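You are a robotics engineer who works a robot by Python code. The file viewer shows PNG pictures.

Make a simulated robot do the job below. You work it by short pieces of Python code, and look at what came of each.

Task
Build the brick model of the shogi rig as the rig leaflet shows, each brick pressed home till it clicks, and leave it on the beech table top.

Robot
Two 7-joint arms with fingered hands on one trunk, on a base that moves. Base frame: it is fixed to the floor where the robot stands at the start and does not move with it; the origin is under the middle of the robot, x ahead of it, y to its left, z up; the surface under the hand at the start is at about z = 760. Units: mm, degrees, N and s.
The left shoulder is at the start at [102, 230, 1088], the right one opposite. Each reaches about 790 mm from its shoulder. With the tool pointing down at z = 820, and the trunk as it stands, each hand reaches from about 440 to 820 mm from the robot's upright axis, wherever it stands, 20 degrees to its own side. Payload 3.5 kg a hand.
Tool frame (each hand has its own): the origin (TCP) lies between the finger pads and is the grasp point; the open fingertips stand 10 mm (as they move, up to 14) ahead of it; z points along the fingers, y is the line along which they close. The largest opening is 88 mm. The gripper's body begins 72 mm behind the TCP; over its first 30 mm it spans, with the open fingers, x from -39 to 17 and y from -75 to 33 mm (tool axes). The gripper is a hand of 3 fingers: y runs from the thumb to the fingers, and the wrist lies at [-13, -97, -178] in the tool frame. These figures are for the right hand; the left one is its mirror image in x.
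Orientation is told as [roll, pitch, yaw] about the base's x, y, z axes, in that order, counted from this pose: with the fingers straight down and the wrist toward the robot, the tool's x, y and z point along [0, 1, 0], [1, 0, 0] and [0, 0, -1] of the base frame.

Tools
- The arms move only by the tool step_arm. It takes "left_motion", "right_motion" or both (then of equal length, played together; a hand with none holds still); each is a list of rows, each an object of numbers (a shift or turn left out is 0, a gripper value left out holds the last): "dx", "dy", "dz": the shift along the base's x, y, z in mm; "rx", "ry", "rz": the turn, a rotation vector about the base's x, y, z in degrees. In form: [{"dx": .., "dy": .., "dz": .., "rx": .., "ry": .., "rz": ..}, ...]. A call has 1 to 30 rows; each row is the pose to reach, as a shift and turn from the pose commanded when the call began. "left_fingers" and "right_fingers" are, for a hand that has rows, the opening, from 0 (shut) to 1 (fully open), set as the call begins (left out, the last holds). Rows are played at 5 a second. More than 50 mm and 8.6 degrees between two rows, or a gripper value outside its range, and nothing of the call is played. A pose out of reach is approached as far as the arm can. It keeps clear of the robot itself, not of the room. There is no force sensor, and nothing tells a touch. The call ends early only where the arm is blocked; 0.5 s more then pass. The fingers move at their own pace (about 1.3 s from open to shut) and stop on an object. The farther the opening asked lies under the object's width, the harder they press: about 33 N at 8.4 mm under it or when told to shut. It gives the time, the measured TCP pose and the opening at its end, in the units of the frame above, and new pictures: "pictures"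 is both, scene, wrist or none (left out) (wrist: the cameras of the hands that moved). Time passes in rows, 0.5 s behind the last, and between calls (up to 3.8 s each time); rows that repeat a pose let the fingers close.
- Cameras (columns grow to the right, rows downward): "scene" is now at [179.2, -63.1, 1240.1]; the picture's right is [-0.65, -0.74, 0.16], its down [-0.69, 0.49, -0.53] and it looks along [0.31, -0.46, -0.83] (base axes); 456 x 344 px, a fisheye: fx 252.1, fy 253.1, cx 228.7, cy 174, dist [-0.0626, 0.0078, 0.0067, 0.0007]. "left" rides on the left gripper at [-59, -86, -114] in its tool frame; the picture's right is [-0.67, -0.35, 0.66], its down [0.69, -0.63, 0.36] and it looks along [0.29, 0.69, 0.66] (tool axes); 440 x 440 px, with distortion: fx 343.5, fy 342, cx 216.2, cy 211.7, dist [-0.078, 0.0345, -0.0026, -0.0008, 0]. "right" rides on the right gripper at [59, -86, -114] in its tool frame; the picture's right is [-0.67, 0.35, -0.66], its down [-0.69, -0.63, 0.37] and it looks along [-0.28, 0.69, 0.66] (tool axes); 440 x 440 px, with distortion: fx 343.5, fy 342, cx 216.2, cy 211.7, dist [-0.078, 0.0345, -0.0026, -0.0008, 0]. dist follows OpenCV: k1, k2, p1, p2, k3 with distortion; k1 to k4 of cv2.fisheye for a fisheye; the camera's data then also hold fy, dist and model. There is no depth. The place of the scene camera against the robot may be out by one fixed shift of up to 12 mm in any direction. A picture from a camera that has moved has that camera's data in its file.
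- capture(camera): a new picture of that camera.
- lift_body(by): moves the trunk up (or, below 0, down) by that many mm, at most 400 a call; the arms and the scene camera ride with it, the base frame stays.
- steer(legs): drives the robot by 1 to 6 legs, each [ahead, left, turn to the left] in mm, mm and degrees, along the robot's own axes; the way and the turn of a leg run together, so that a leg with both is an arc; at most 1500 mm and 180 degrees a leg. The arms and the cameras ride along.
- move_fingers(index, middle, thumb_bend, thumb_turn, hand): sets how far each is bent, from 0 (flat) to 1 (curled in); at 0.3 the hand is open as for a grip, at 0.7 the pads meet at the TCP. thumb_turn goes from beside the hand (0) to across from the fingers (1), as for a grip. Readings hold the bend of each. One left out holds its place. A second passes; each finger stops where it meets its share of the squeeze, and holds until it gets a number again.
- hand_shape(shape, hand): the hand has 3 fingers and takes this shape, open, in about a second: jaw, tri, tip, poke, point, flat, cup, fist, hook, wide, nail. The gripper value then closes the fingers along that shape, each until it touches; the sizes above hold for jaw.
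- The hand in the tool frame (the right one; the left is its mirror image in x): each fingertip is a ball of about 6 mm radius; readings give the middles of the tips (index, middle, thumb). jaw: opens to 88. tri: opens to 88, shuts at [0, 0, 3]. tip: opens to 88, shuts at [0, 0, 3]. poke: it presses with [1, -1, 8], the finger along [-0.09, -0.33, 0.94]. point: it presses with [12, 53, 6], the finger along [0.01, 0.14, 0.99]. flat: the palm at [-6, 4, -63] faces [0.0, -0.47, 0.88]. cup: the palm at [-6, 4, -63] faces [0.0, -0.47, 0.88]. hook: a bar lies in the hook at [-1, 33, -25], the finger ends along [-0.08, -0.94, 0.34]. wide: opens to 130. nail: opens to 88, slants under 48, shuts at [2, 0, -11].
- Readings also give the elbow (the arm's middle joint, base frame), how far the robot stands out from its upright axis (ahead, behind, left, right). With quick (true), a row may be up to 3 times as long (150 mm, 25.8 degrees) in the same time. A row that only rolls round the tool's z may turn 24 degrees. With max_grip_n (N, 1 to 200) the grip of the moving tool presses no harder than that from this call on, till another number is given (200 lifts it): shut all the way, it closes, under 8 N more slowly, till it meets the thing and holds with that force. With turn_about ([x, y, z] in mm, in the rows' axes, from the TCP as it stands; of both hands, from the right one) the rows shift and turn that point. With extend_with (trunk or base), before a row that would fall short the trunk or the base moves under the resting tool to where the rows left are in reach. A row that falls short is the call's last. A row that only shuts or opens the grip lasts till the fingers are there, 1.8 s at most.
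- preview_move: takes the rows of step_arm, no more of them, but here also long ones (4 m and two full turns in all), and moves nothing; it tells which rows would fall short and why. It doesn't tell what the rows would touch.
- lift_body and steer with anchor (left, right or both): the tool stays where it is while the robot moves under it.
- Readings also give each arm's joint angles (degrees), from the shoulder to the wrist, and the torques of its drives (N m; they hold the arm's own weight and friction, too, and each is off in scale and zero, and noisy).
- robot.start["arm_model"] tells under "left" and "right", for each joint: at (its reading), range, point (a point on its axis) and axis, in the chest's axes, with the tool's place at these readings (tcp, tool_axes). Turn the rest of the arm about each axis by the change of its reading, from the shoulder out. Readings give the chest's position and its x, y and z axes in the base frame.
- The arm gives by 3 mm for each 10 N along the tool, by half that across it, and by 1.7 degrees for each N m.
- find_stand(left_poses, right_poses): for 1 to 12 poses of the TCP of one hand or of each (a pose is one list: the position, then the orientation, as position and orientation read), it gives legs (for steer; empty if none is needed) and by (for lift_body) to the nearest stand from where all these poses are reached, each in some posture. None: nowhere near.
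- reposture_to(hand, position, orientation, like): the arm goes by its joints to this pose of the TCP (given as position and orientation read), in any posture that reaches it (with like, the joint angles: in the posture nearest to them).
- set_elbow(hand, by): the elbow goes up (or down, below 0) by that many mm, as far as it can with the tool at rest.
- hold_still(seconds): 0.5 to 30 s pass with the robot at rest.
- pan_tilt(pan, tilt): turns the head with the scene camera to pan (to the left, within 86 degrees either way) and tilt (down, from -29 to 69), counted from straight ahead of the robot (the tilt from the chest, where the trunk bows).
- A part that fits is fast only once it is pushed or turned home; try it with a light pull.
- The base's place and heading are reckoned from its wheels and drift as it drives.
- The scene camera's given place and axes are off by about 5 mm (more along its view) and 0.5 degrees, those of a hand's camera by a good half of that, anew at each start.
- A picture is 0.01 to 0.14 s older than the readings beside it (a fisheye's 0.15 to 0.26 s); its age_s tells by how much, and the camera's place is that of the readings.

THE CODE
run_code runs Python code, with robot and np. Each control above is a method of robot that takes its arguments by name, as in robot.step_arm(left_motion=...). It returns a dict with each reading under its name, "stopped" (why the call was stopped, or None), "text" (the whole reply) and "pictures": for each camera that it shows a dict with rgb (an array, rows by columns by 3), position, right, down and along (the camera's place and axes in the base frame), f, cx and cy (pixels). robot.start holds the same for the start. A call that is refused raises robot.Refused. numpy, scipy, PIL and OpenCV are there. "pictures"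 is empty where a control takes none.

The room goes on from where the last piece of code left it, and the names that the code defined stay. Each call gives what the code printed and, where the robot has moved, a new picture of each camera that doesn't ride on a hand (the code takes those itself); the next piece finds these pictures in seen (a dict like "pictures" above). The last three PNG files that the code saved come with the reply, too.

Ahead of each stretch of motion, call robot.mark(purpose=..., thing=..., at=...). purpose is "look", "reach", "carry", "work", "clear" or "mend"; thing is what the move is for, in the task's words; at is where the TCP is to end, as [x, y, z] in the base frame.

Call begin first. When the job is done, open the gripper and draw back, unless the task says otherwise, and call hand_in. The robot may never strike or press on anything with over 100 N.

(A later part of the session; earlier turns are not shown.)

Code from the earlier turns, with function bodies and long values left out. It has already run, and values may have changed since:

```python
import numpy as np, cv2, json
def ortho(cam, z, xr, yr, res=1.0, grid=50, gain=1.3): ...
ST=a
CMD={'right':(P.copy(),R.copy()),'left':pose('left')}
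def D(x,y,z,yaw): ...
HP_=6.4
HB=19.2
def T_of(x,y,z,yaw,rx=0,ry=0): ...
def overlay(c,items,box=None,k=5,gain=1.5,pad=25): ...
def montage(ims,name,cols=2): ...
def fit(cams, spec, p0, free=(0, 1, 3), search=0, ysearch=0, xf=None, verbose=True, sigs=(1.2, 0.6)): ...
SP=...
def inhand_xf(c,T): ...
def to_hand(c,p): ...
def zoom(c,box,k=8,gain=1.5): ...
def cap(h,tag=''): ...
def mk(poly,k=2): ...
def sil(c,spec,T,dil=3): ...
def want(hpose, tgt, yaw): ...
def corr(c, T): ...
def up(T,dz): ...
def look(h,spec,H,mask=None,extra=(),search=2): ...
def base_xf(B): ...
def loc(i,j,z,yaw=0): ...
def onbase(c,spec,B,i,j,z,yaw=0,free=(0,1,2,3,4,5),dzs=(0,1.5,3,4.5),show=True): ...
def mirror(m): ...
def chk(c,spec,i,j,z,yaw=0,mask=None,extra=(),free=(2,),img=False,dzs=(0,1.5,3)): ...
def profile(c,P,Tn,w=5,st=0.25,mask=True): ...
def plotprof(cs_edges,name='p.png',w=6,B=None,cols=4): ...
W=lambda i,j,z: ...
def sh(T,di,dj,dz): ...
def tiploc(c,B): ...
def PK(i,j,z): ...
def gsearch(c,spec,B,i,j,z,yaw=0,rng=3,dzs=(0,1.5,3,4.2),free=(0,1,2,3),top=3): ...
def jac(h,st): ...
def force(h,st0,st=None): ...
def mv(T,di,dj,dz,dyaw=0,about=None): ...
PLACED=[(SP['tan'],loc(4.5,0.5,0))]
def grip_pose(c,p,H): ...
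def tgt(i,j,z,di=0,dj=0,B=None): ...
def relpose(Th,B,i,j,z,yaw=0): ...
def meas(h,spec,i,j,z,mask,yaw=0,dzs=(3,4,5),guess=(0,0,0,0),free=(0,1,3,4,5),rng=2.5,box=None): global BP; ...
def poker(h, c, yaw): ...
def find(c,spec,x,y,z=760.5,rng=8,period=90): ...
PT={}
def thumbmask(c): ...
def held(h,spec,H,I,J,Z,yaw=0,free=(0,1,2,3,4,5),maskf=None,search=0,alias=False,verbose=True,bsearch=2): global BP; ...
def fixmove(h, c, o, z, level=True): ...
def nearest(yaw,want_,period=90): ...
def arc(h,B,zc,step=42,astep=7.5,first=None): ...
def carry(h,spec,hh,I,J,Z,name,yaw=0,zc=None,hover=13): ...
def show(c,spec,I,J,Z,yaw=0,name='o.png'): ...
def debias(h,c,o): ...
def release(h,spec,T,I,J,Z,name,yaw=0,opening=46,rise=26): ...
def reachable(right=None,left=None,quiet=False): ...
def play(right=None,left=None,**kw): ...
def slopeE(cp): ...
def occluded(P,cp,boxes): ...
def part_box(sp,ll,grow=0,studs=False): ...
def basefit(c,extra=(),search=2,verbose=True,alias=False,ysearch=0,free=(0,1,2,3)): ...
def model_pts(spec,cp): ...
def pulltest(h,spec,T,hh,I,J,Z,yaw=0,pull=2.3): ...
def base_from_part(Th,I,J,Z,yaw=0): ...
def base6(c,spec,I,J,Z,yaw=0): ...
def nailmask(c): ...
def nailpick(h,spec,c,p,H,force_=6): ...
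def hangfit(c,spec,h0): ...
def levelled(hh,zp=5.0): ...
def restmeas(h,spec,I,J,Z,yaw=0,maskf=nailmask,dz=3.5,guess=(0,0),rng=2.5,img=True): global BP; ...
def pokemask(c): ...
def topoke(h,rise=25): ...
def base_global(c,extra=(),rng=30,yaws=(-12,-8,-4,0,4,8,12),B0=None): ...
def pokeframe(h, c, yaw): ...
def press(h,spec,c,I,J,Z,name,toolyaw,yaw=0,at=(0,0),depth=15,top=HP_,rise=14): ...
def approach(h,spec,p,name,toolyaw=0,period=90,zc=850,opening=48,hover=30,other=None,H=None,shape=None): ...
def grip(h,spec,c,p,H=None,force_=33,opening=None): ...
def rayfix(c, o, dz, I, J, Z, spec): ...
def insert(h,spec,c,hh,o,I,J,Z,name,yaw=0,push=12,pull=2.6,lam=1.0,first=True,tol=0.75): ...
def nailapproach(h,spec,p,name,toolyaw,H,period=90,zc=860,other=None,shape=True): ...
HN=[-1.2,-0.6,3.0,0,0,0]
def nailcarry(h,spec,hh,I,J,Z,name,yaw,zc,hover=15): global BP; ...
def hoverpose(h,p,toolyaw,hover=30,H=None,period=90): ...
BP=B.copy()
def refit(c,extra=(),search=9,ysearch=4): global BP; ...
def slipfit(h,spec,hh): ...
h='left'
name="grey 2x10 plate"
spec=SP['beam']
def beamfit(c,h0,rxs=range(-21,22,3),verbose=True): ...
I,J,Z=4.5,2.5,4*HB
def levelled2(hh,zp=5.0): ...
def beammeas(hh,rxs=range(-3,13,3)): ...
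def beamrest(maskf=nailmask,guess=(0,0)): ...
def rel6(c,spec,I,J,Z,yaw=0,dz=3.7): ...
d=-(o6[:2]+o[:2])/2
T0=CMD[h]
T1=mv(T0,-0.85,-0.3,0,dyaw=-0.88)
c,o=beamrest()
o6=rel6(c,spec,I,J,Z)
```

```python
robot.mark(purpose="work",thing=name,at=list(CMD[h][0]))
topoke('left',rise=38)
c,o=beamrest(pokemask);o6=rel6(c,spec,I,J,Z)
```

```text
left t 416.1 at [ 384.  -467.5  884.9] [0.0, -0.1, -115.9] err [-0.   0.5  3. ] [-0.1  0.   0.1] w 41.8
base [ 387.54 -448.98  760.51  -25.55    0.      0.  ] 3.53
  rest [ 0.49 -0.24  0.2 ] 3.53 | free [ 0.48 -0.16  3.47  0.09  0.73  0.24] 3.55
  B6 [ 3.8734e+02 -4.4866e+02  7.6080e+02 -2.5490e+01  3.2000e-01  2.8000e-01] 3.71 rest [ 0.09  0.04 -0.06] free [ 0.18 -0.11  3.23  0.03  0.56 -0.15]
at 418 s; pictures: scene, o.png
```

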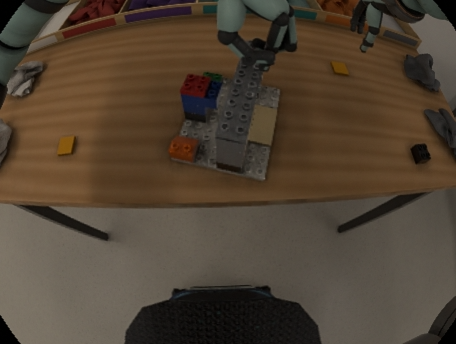

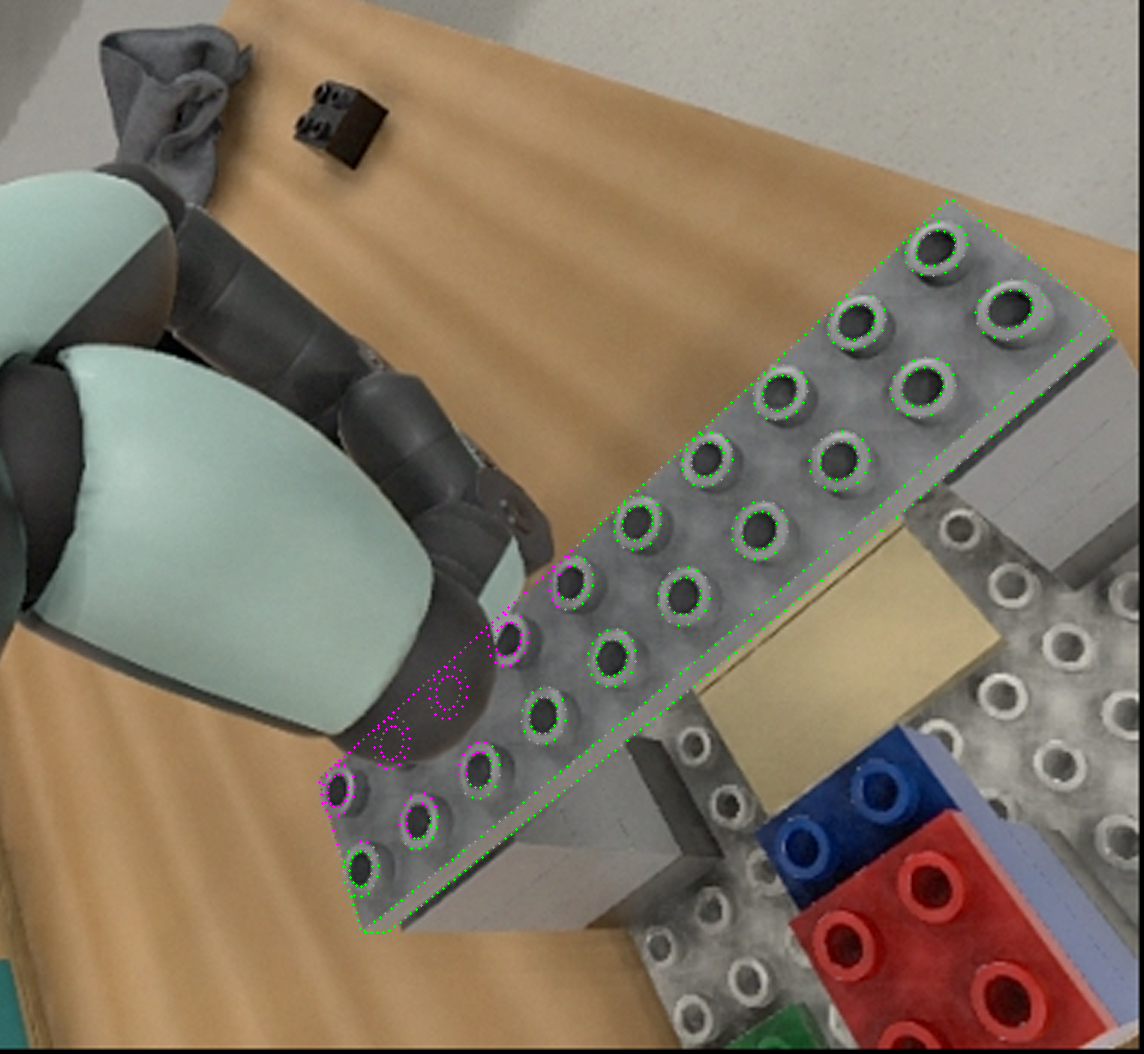

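```python
c,dz=press('left',spec,c,I,J,Z,name,-90,yaw=0,depth=21)
print(dz)
c['Th']=base_xf(c['B'])(c,T_of(*loc(I,J,Z,0)))
montage([zoom(c,(60,90,440,440),k=3,gain=1.8)],'o.png',cols=1)
```

```text
left t 418.5 at [ 384.7 -461.5  870.6] [-0.1, -0.2, -115.5] err [-0.   2.9  2.2] [-0.1  0.2  0.1] w 0.0
  base [ 387.5 -448.9  760.7  -25.6] rest [ 0.4  -0.13  0.12] 3.38 | free [ 0.42 -0.22  3.2   0.07  0.48  0.13] 3.41
  tip [ -0.7 -13.3  99.5]
left t 420.2 at [ 381.5 -468.3  856.4] [0.0, -0.5, -115.3] err [-1.3  0.8 19.6] [-0.5  0.2  0.3] w 0.0
  F [ -6.5   7.8 -42.6] tip [ -1.1 -15.1  88.1]
left t 421.6 at [ 382.4 -463.3  874.6] [-0.1, -0.2, -115.4] err [-1.9  2.6  2.8] [-0.1  0.2  0.2] w 0.0
base [ 387.29 -452.28  759.66  -25.26    0.      0.  ] 3.71
beam off nominal [di,dj,dz,yaw,rx,ry] [0.   0.   0.07 0.   0.   0.  ] score 3.06
beam off nominal [di,dj,dz,yaw,rx,ry] [ 0.    0.   -0.22  0.    0.56  0.3 ] score 3.10
0.0703125
at 422 s; pictures: scene, o.png
```

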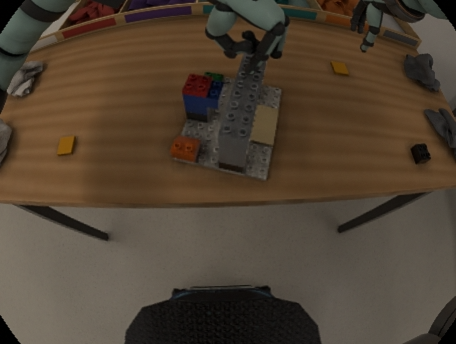

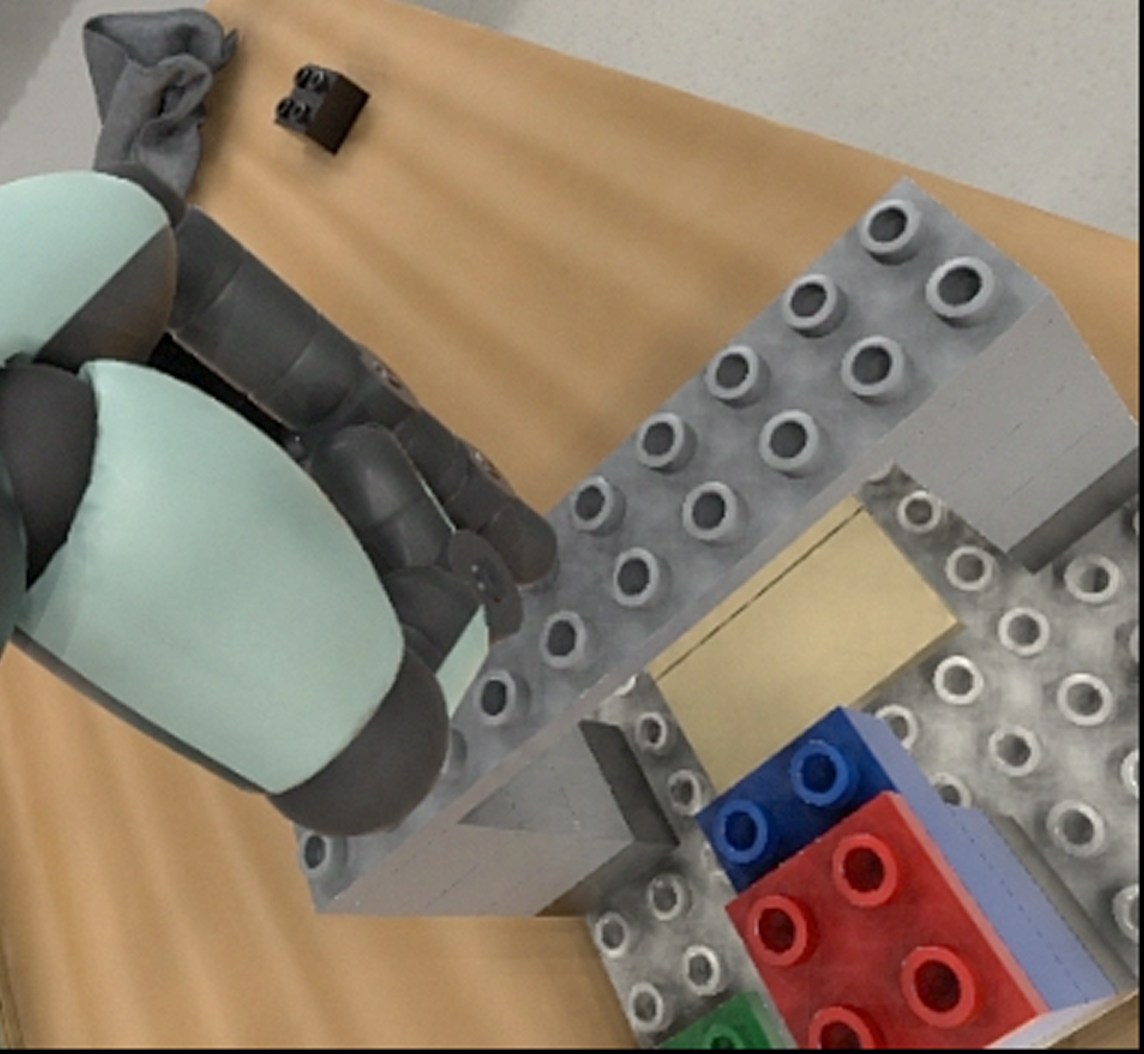

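```python
PLACED.append((spec,loc(I,J,Z,0)));BP[2]=760
Z=4*HB+HP_
nc=tgt(0.5,2.5,Z);fc=tgt(8.5,2.5,Z);mc=tgt(4.5,2.5,Z);yw=BP[3]
print('L y1',reachable(left=[D(400,-300,890,-105),D(405,-181,812,-96.6),D(405,-181,757,-96.6),D(400,-250,890,-105),D(nc[0],nc[1],nc[2]+40,yw-90),D(nc[0],nc[1],nc[2]-3,yw-90)]))
print('R y2',reachable(right=[D(482,-687,812,-10),D(482,-687,757,-10),D(470,-600,890,25),D(fc[0],fc[1],fc[2]+40,yw+90),D(fc[0],fc[1],fc[2]-3,yw+90)]))
k4=find(c,SP['b22'],288,-785,rng=16)
print('R k4',reachable(right=[D(288,-785,812,0),D(288,-785,776,0),D(330,-650,890,25),D(mc[0],mc[1],mc[2]+60,yw+90),D(mc[0],mc[1],mc[2]+15,yw+90)]))
print('R k4 90',reachable(right=[D(380,-740,860,45),D(288,-785,812,88),D(288,-785,776,88)]))
cs=cap('scene')
montage([overlay(c,[(SP['b22'],T_of(*k4))],k=8,gain=2.5,pad=25),ortho(cs,763,(230,560),(-830,-130),res=0.6,grid=50)],'o.png',cols=1)
```

```text
L y1 True
R y2 True
2x2 [ 274.4 -777.6  760.5   84.5] 3.13
R k4 True
R k4 90 True
at 422 s; pictures: scene, o.png
```

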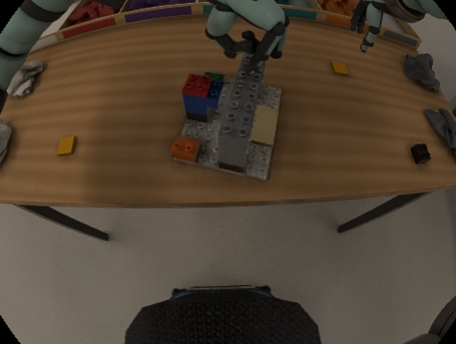

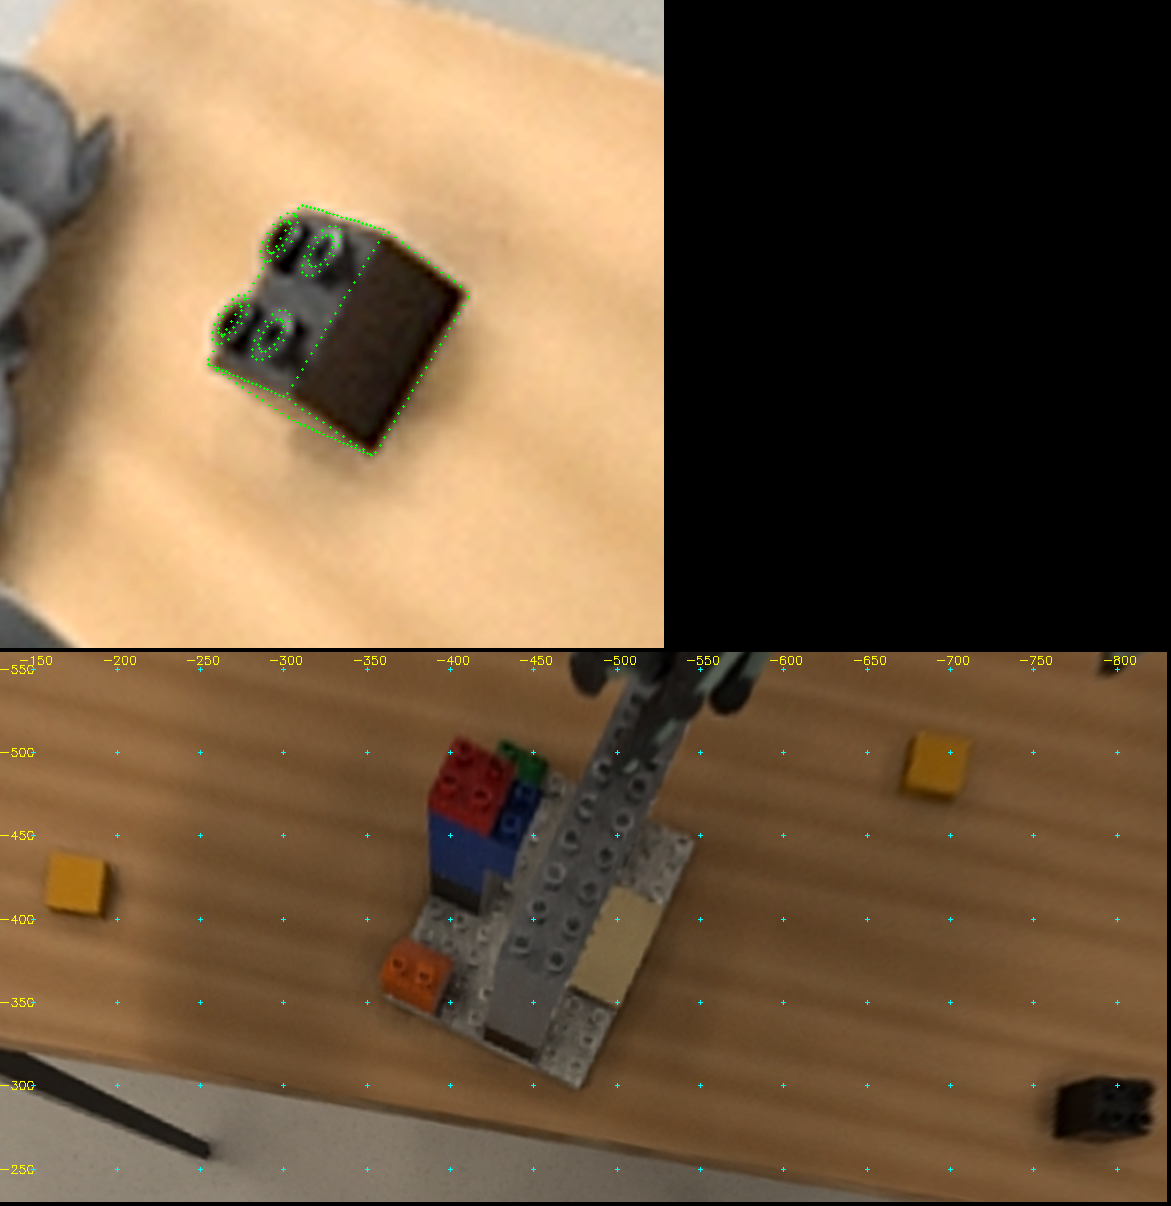

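```python
PT['k4']=k4.copy()
h='left';spec=SP['t22'];name="yellow 2x2 tile";I,J,Z=0.5,2.5,4*HB+HP_
c,p,sc=nailapproach(h,spec,PT['y1'],name,-97,np.array(HN,float),zc=905)
montage([overlay(c,[(spec,T_of(*p))],k=4,gain=1.6,pad=60)],'o.png')
```

```text
left t 424.7 at [ 402.7 -180.1  816. ] [-0.1, 0.0, -96.7] err [-3.9  2.4  4. ] [ 0.   0.1 -0.1] w 0.0
tile [ 405.96 -178.97  758.35  -96.63    0.      0.  ] score 3.00 n 125
  rel [-2.770e+00  3.100e+00 -5.363e+01 -2.800e-01 -9.000e-02 -1.000e-02]
left t 428.4 at [ 408.7 -179.1  779.3] [-0.2, 0.1, -97.0] err [-1.8  2.3  1.9] [ 0.1  0.1 -0.1] w 48.6
tile [ 406.24 -179.95  759.14  -97.03    0.      0.  ] score 2.69 n 116
  rel [  0.06  -2.1  -18.67  -0.06   0.12  -0.05]
at 428 s; pictures: scene, o.png
```

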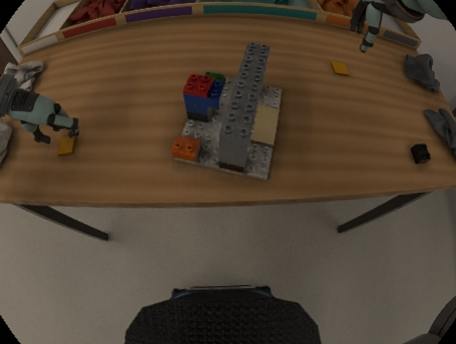

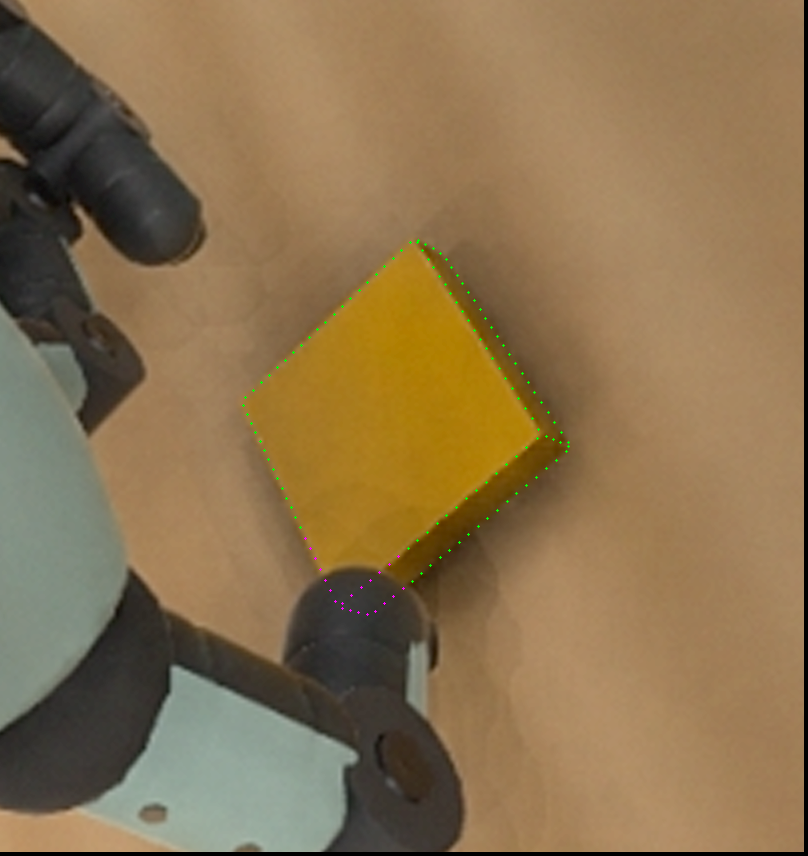

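```python
c,hh=nailpick(h,spec,c,p,np.array(HN,float));print(c['tips'])
montage([overlay(c,[(spec,c['Th'])],k=4,gain=1.6,pad=60)],'o.png')
```

```text
left t 429.5 at [ 408.2 -178.6  757.1] [-0.2, 0.1, -97.0] err [-0.6  3.8  1.4] [ 0.2  0.2 -0. ] w 42.6
tile [ 406.62 -180.72  759.2   -97.01    0.      0.  ] score 2.73 n 120
  rel [-0.81 -1.37  3.18 -0.07  0.03 -0.03]
left t 431.1 at [ 408.2 -179.4  758.8] [-0.2, 0.1, -97.0] err [-0.6  3.   3.1] [ 0.2  0.2 -0. ] w 25.8
tile [ 406.5  -179.94  759.2   -97.78    0.      0.  ] score 2.36 n 99
  rel [-1.62 -1.4   1.7  -0.9   0.08 -0.15]
left t 432.1 at [ 408.1 -180.   775.2] [-0.2, 0.1, -97.0] err [-0.7  2.4  0.5] [ 0.2  0.2 -0. ] w 24.9
  hanging [-0.97  0.65 -0.59 -3.98  8.67 -3.1 ] 2.29
[[ -2.1  18.3 -10.8]
 [  7.2  -3.  -48.5]
 [ -0.9 -20.8 -10.5]]
at 432 s; pictures: scene, o.png
```

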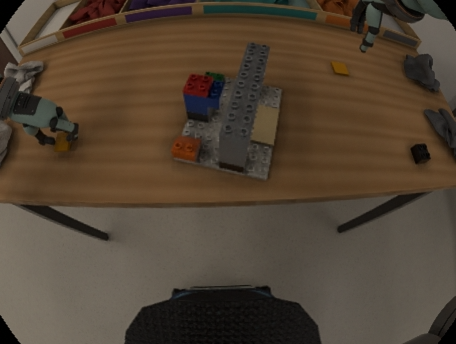

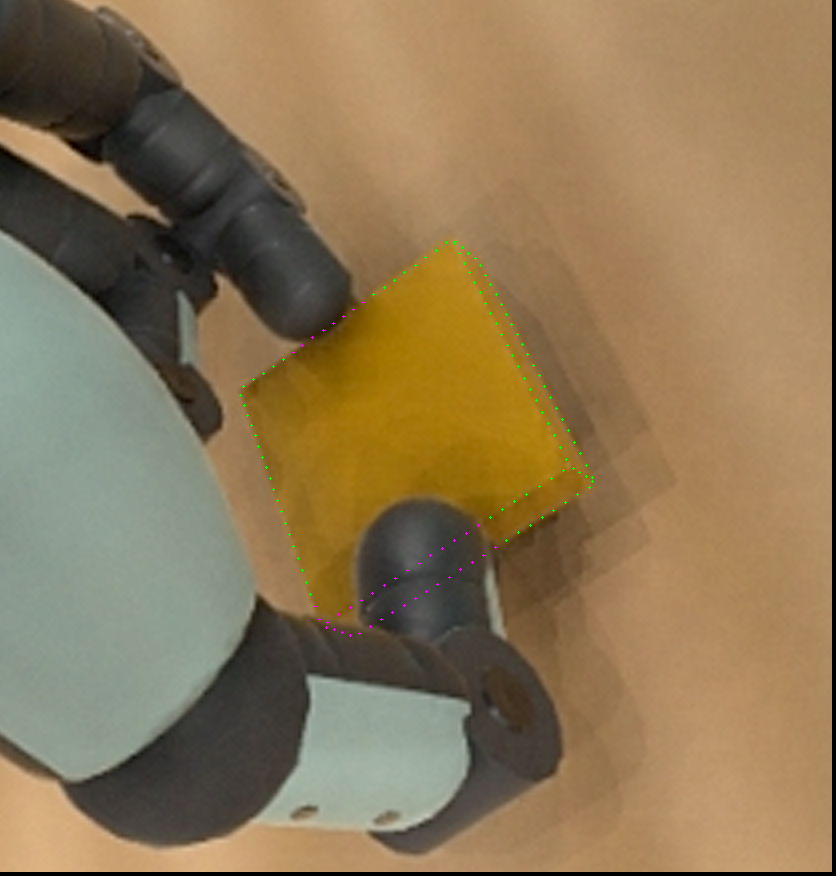

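```python
hh[3]=-2.5
c,hh,o=nailcarry(h,spec,hh,I,J,Z,name,-90,915,hover=16);print(c['tips'])
```

```text
left t 436.4 at [ 324.2 -440.3  870. ] [-0.5, 0.0, -113.0] err [-0.4  0.6  3.7] [ 0.2  0.5 -0.2] w 0.1
  hanging [ 0.11  0.56 -0.43 -1.   19.7  -2.57] 1.46
base [ 386.99 -452.1   760.45  -25.35    0.      0.  ] 3.32
  off [-0.47 -0.73 17.7   1.57 -0.03  0.26]
[[ -3.7   3.3  -9.6]
 [  7.2  -2.1 -48.7]
 [ -1.1  -7.1 -12.1]]
at 436 s; pictures: scene, o.png
```

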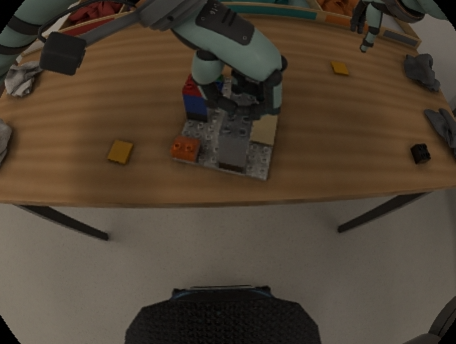

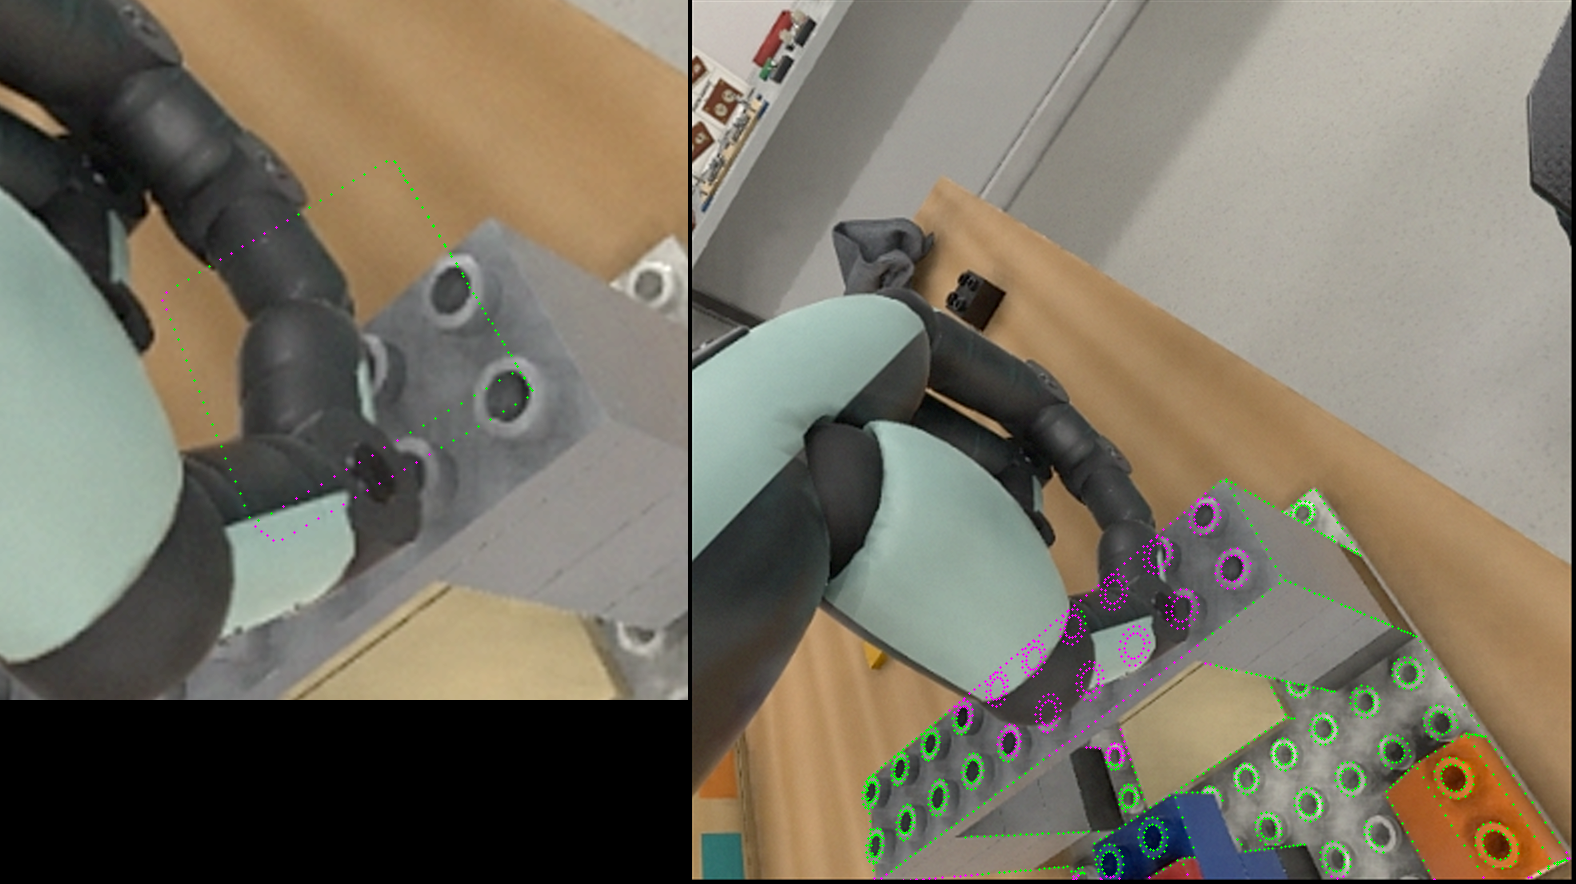

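```python
cs=cap('scene')
montage([ortho(cs,763,(330,450),(-340,-220),res=0.17,grid=20),zoom(cs,(95,130,145,175),k=14,gain=1.6)],'o.png')
ps=find(cs,spec,385,-280,rng=16)
py2=find(cs,spec,490,-690,rng=12);print(PT['y2'])
```

```text
tile [ 381.7 -282.6  760.5  -28.9] 2.79
tile [ 489.4 -688.7  760.5  -11.9] 3.05
[ 481.76401701 -687.53986583  760.5         -10.22233469    0.
    0.        ]
at 436 s; pictures: o.png
```

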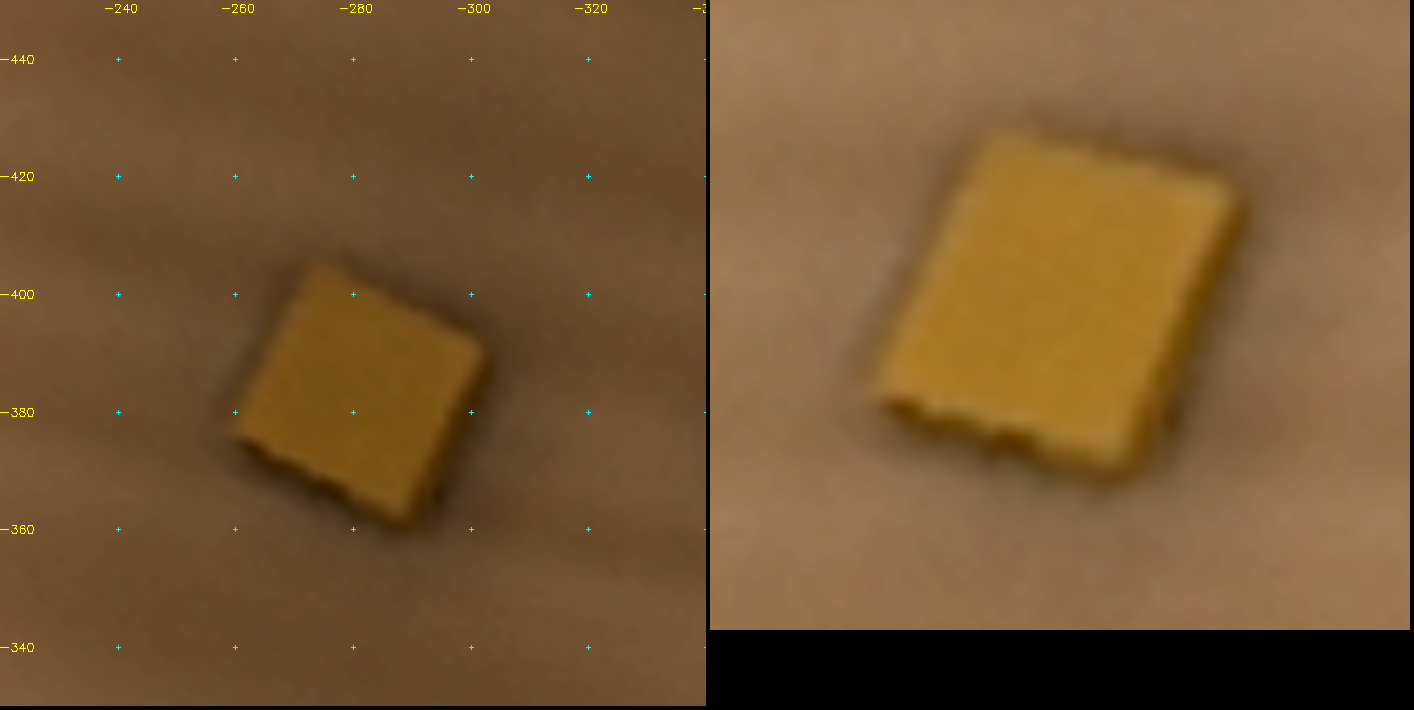

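```python
PT['y1']=np.array([369,-285,760.5,-29,0,0.])
Hn=np.array(HN,float);Hn[1]=-1.2
Tl,p=hoverpose(h,PT['y1'],-118,hover=24,H=Hn)
robot.mark(purpose="mend",thing=name,at=list(up(Tl,-24)[0]))
play(left=arc(h,Tl,890,step=32),lf=42/88)
c=cap(h);c['mask']=nailmask(c);p=fit([c],spec,p,free=(0,1,2,3),search=7,ysearch=4);print('  rel',to_hand(c,p).round(2))
montage([overlay(c,[(spec,T_of(*p))],k=5,gain=1.6,pad=50)],'o.png')
```

```text
left t 438.8 at [ 369.5 -283.8  782.3] [-0.1, -0.2, -118.9] err [-1.2  3.   1.3] [-0.1  0.2  0.1] w 41.8
tile [ 368.67 -283.35  759.28 -116.13    0.      0.  ] score 2.69 n 114
  rel [ -1.86   0.29 -21.47   2.7   -0.05   0.27]
at 439 s; pictures: scene, o.png
```

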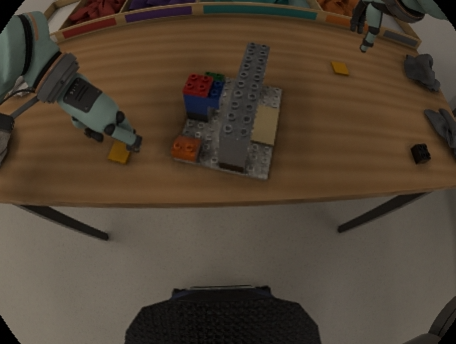

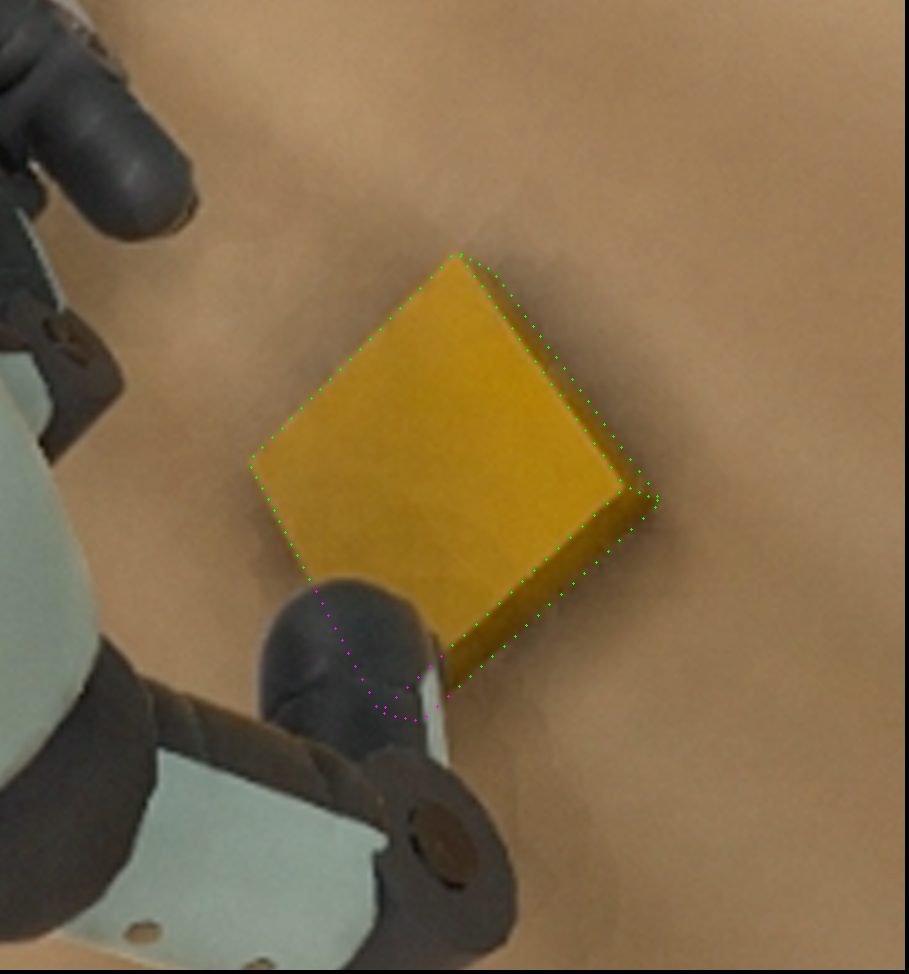

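```python
T=grip_pose(c,p,Hn);d=CMD[h][0][2]-T[0][2]
play(left=[up(T,d*0.6),up(T,d*0.3),up(T,3)]);st0=ST;c0=cap(h)
for dz in (0,-3):
    play(left=[up(T,dz)]);c=cap(h);c['mask']=nailmask(c)
    q=fit([c],spec,p,free=(0,1,2,3),search=1.5,verbose=False)
    print(dz,'F',force(h,st0),'rel',to_hand(c,q).round(2),c['tips'][[0,2]].tolist())
montage([overlay(c,[(spec,T_of(*q))],k=5,gain=1.6,pad=50)],'o.png')
```

```text
left t 439.7 at [ 371.9 -284.8  761.4] [-0.3, 0.2, -116.4] err [-0.4  2.2  1.9] [ 0.1  0.3 -0.1] w 41.8
left t 440.4 at [ 370.9 -284.9  758.4] [-0.3, 0.3, -116.4] err [-1.4  2.1  1.9] [ 0.1  0.2 -0.1] w 41.8
0 F [-0.1  0.5  0.8] rel [-1.27 -1.41  2.8   0.03  0.03 -0.27] [[-0.5, 27.2, -11.0], [0.0, -27.0, -10.5]]
left t 440.8 at [ 372.2 -284.1  756.7] [-0.3, 0.2, -116.3] err [-0.1  2.9  3.2] [ 0.1  0.3 -0. ] w 41.8
-3 F [-0.2  0.1 -0.3] rel [-1.51 -1.51  5.41  0.11  0.24 -0.24] [[-0.5, 27.2, -11.0], [0.0, -27.0, -10.5]]
at 441 s; pictures: scene, o.png
```

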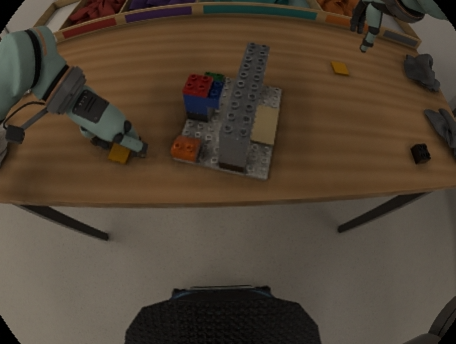

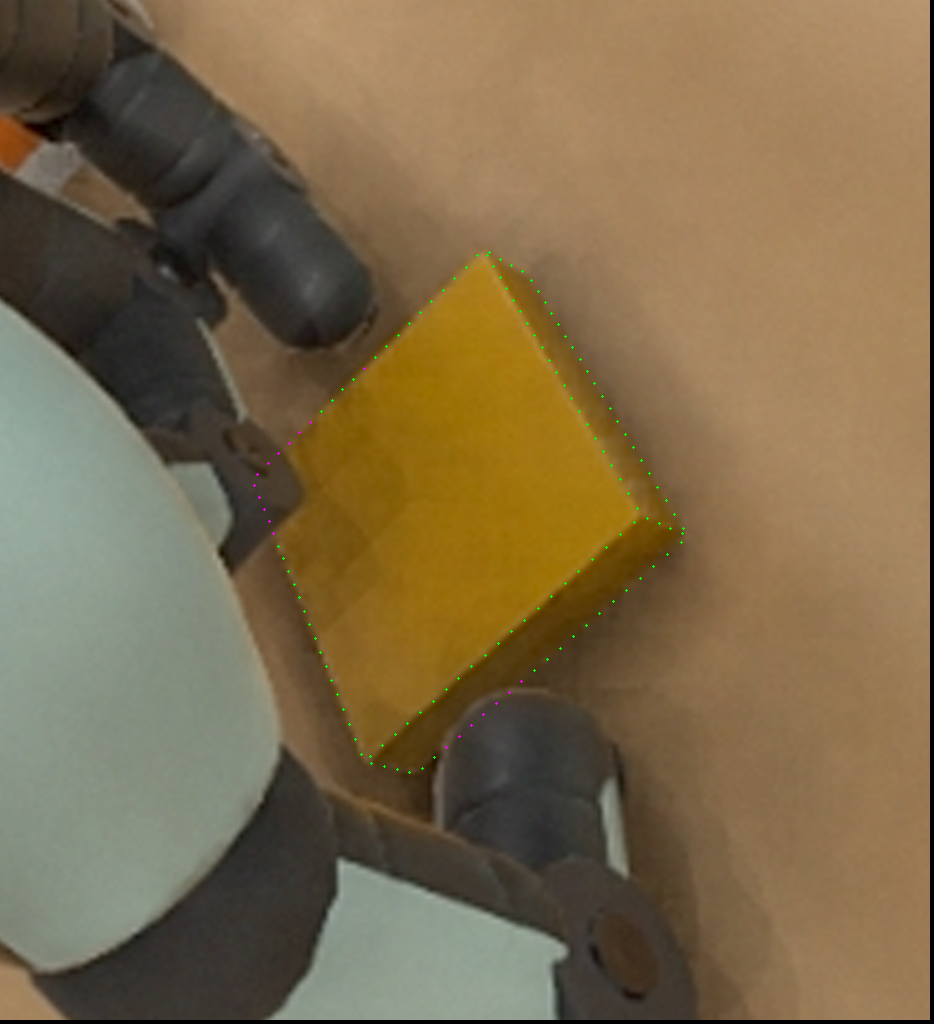

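```python
for dz in (-5,):
    play(left=[up(T,dz)]);c=cap(h);c['mask']=nailmask(c)
    q=fit([c],spec,p,free=(0,1,2,3),search=1.5,verbose=False)
    print(dz,'F',force(h,st0),'rel',to_hand(c,q).round(2),c['tips'][[0,2]].tolist())
```

```text
left t 441.1 at [ 372.  -284.3  756.2] [-0.2, 0.2, -116.3] err [-0.3  2.7  4.7] [ 0.   0.2 -0. ] w 41.7
-5 F [-0.5 -1.1 -6.1] rel [-1.65 -1.37  5.69  0.16  0.08 -0.19] [[-0.5, 27.2, -11.0], [0.0, -27.0, -10.5]]
at 441 s; pictures: scene
```

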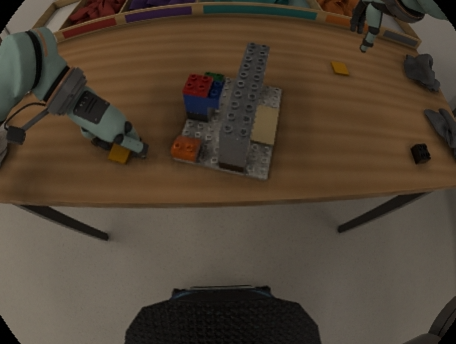

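```python
T=up(T,-4.5)
play(left=[T]*3,lf=0,max_grip_n=5)
c=cap(h);c['mask']=nailmask(c);q=fit([c],spec,q,free=(0,1,2,3),search=2);h0=to_hand(c,q);print('  rel',h0.round(2),c['tips'])
play(left=[up(T,dz) for dz in (5,13,21)])
def hangfit2(c,spec,h0,rxs=(-24,-12,0,12,24)):
    best=None
    for rx in rxs:
        for dz in (0,-2):
            hh=fit([c],spec,[h0[0],h0[1]-3*np.sin(np.radians(h0[4]))+3*np.sin(np.radians(rx)),h0[2]+dz,h0[3],rx,0],free=(0,1,2,3,4,5),xf=inhand_xf,search=2,verbose=False,sigs=(0.9,0.6))
            if best is None or fit.score>best[0]:best=(fit.score,hh)
    print('  hanging',best[1].round(2),'%.2f'%best[0]);hangfit2.score=best[0];c['Th']=inhand_xf(c,T_of(*best[1]));return best[1]
c=cap(h);c['mask']=nailmask(c);hh=hangfit2(c,spec,h0);print(c['tips'])
montage([overlay(c,[(spec,c['Th'])],k=5,gain=1.6,pad=50)],'o.png')
```

```text
left t 442.2 at [ 372.8 -284.4  755.1] [-0.3, 0.2, -116.3] err [0.5 2.6 3.1] [ 0.1  0.3 -0. ] w 29.0
tile [ 370.62 -280.77  760.18 -117.7     0.      0.  ] score 2.63 n 94
  rel [-3.48 -2.01  6.1  -1.39  0.11 -0.22] [[ -1.1  18.1 -10.8]
 [  6.6  -2.6 -39.8]
 [ -1.2 -23.  -10.9]]
left t 443.2 at [ 371.3 -284.4  775.6] [-0.3, 0.3, -116.4] err [-1.   2.6  2.6] [ 0.1  0.2 -0.1] w 26.1
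  hanging [-0.97 -1.66  2.79 -0.34  3.24 -5.56] 2.41
[[ -0.9  19.9  -9.3]
 [  6.7  -2.7 -47. ]
 [ -2.  -22.  -10.9]]
at 443 s; pictures: scene, o.png
```

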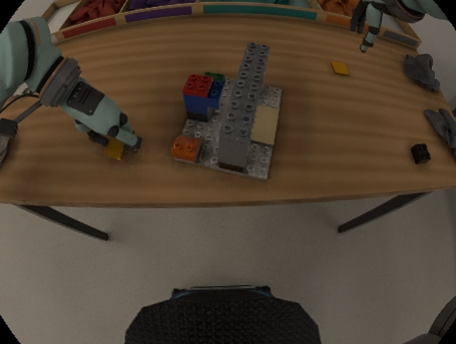

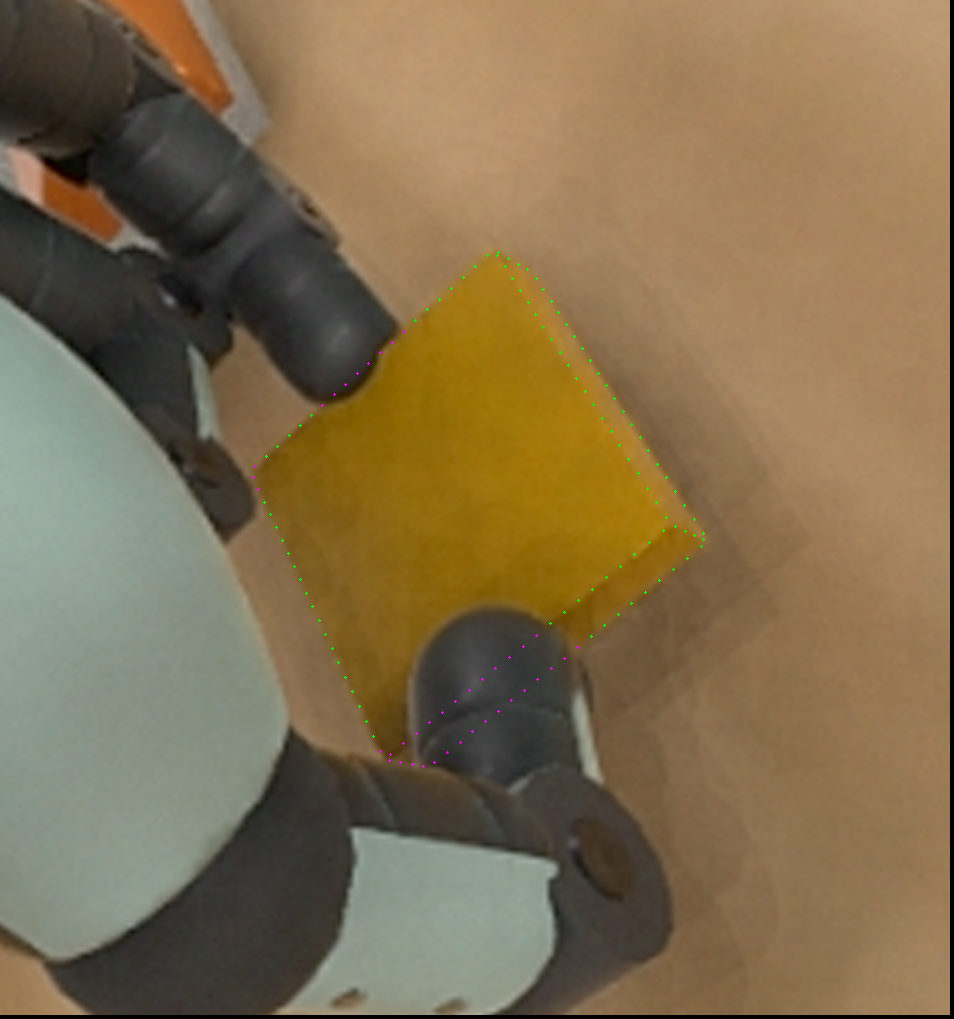

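```python
c_prev=c;T0=CMD[h]
robot.mark(purpose="carry",thing=name,at=list(tgt(I,J,Z)))
play(left=[(T0[0]+[0,-1.0*k,2.2*k],T0[1]) for k in range(1,9)])
c=cap(h);c['mask']=nailmask(c);hh2=hangfit2(c,spec,hh,rxs=(0,6,12));print(c['tips'],ST['left_grip_width'])
montage([zoom(c_prev,(150,200,290,330),k=6,gain=1.6),zoom(c,(150,200,290,330),k=6,gain=1.6)],'o.png')
```

```text
left t 445.3 at [ 372.5 -292.5  791.7] [-0.3, 0.3, -116.4] err [0.2 2.5 1.1] [ 0.1  0.2 -0.1] w 26.1
  hanging [-0.59 -1.28  2.27 -0.03  3.83 -5.97] 2.61
[[ -0.9  19.9  -9.3]
 [  7.2  -1.1 -48.6]
 [ -2.  -22.  -10.9]] 26.1
at 445 s; pictures: scene, o.png
```

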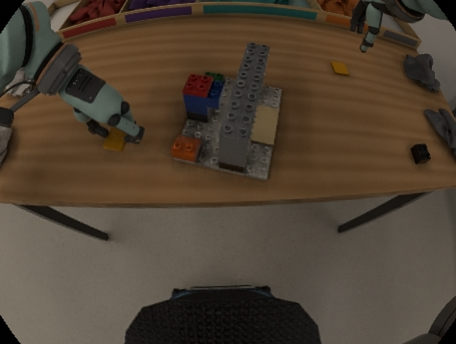

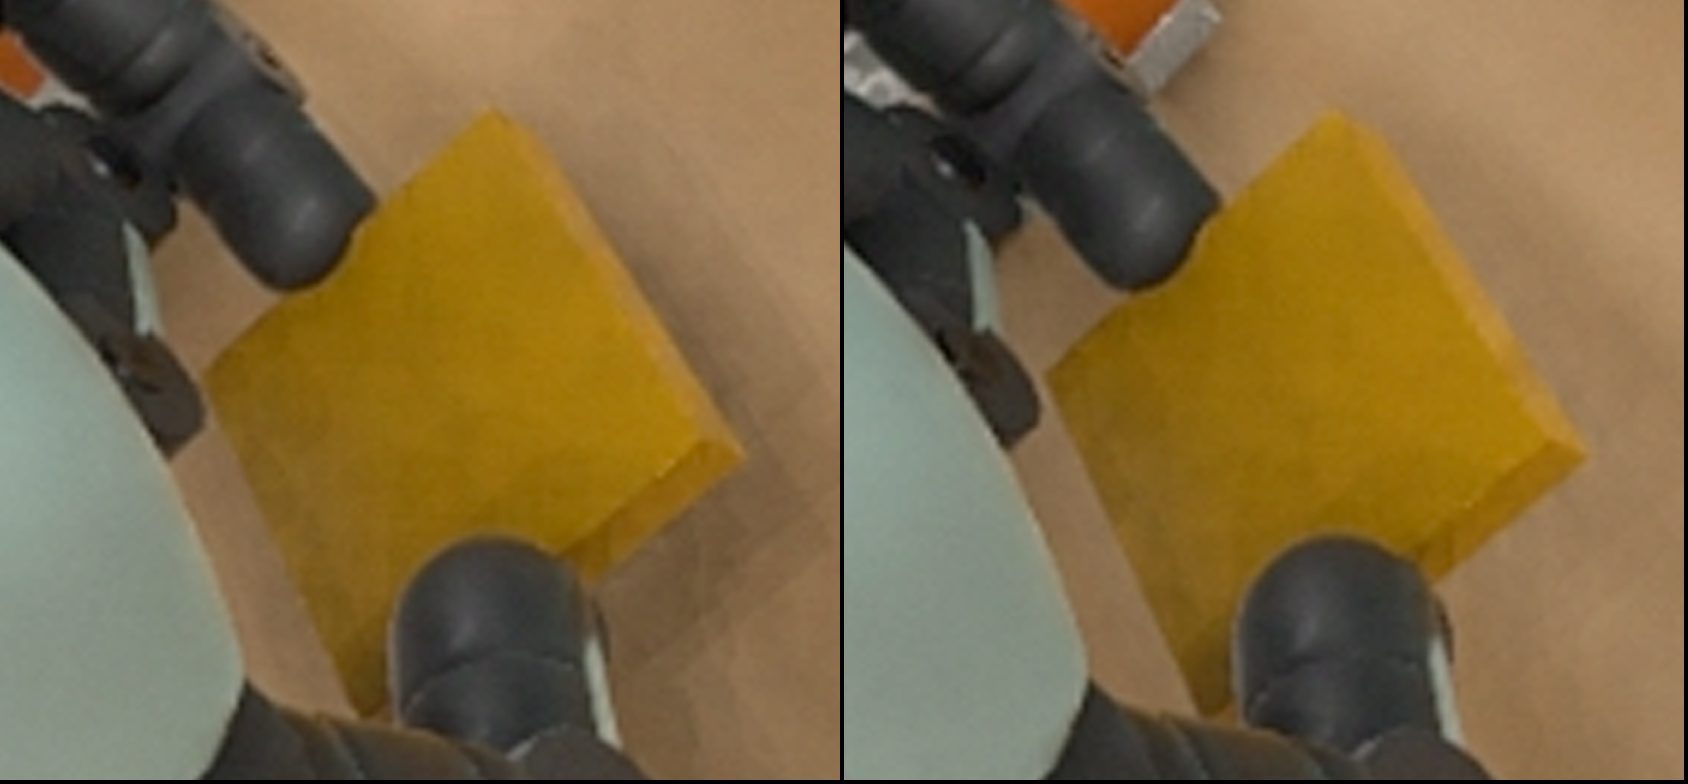

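```python
hangfit=lambda c,spec,h0:hangfit2(c,spec,h0,rxs=(-6,3,12,22))
hh=hh2.copy();hh[2]=3.5;hh[0]=-1.7
c,hh,o=nailcarry(h,spec,hh,I,J,Z,name,-90,905,hover=14);print(c['tips'],ST['left_grip_width'])
```

```text
left t 447.6 at [ 325.5 -439.4  861.2] [-0.2, 0.0, -115.6] err [0.3 2.8 0.6] [ 0.1  0.2 -0.3] w 26.1
  hanging [-0.99 -1.21  2.48 -0.53  7.72 -6.66] 2.87
base [ 387.16 -452.19  759.04  -25.27    0.      0.  ] 3.33
  off [ 0.17  0.05 13.04 -0.67  0.1   0.08]
[[ -0.9  19.9  -9.3]
 [  7.2  -1.1 -48.6]
 [ -2.  -22.  -10.9]] 26.1
at 448 s; pictures: scene, o.png
```

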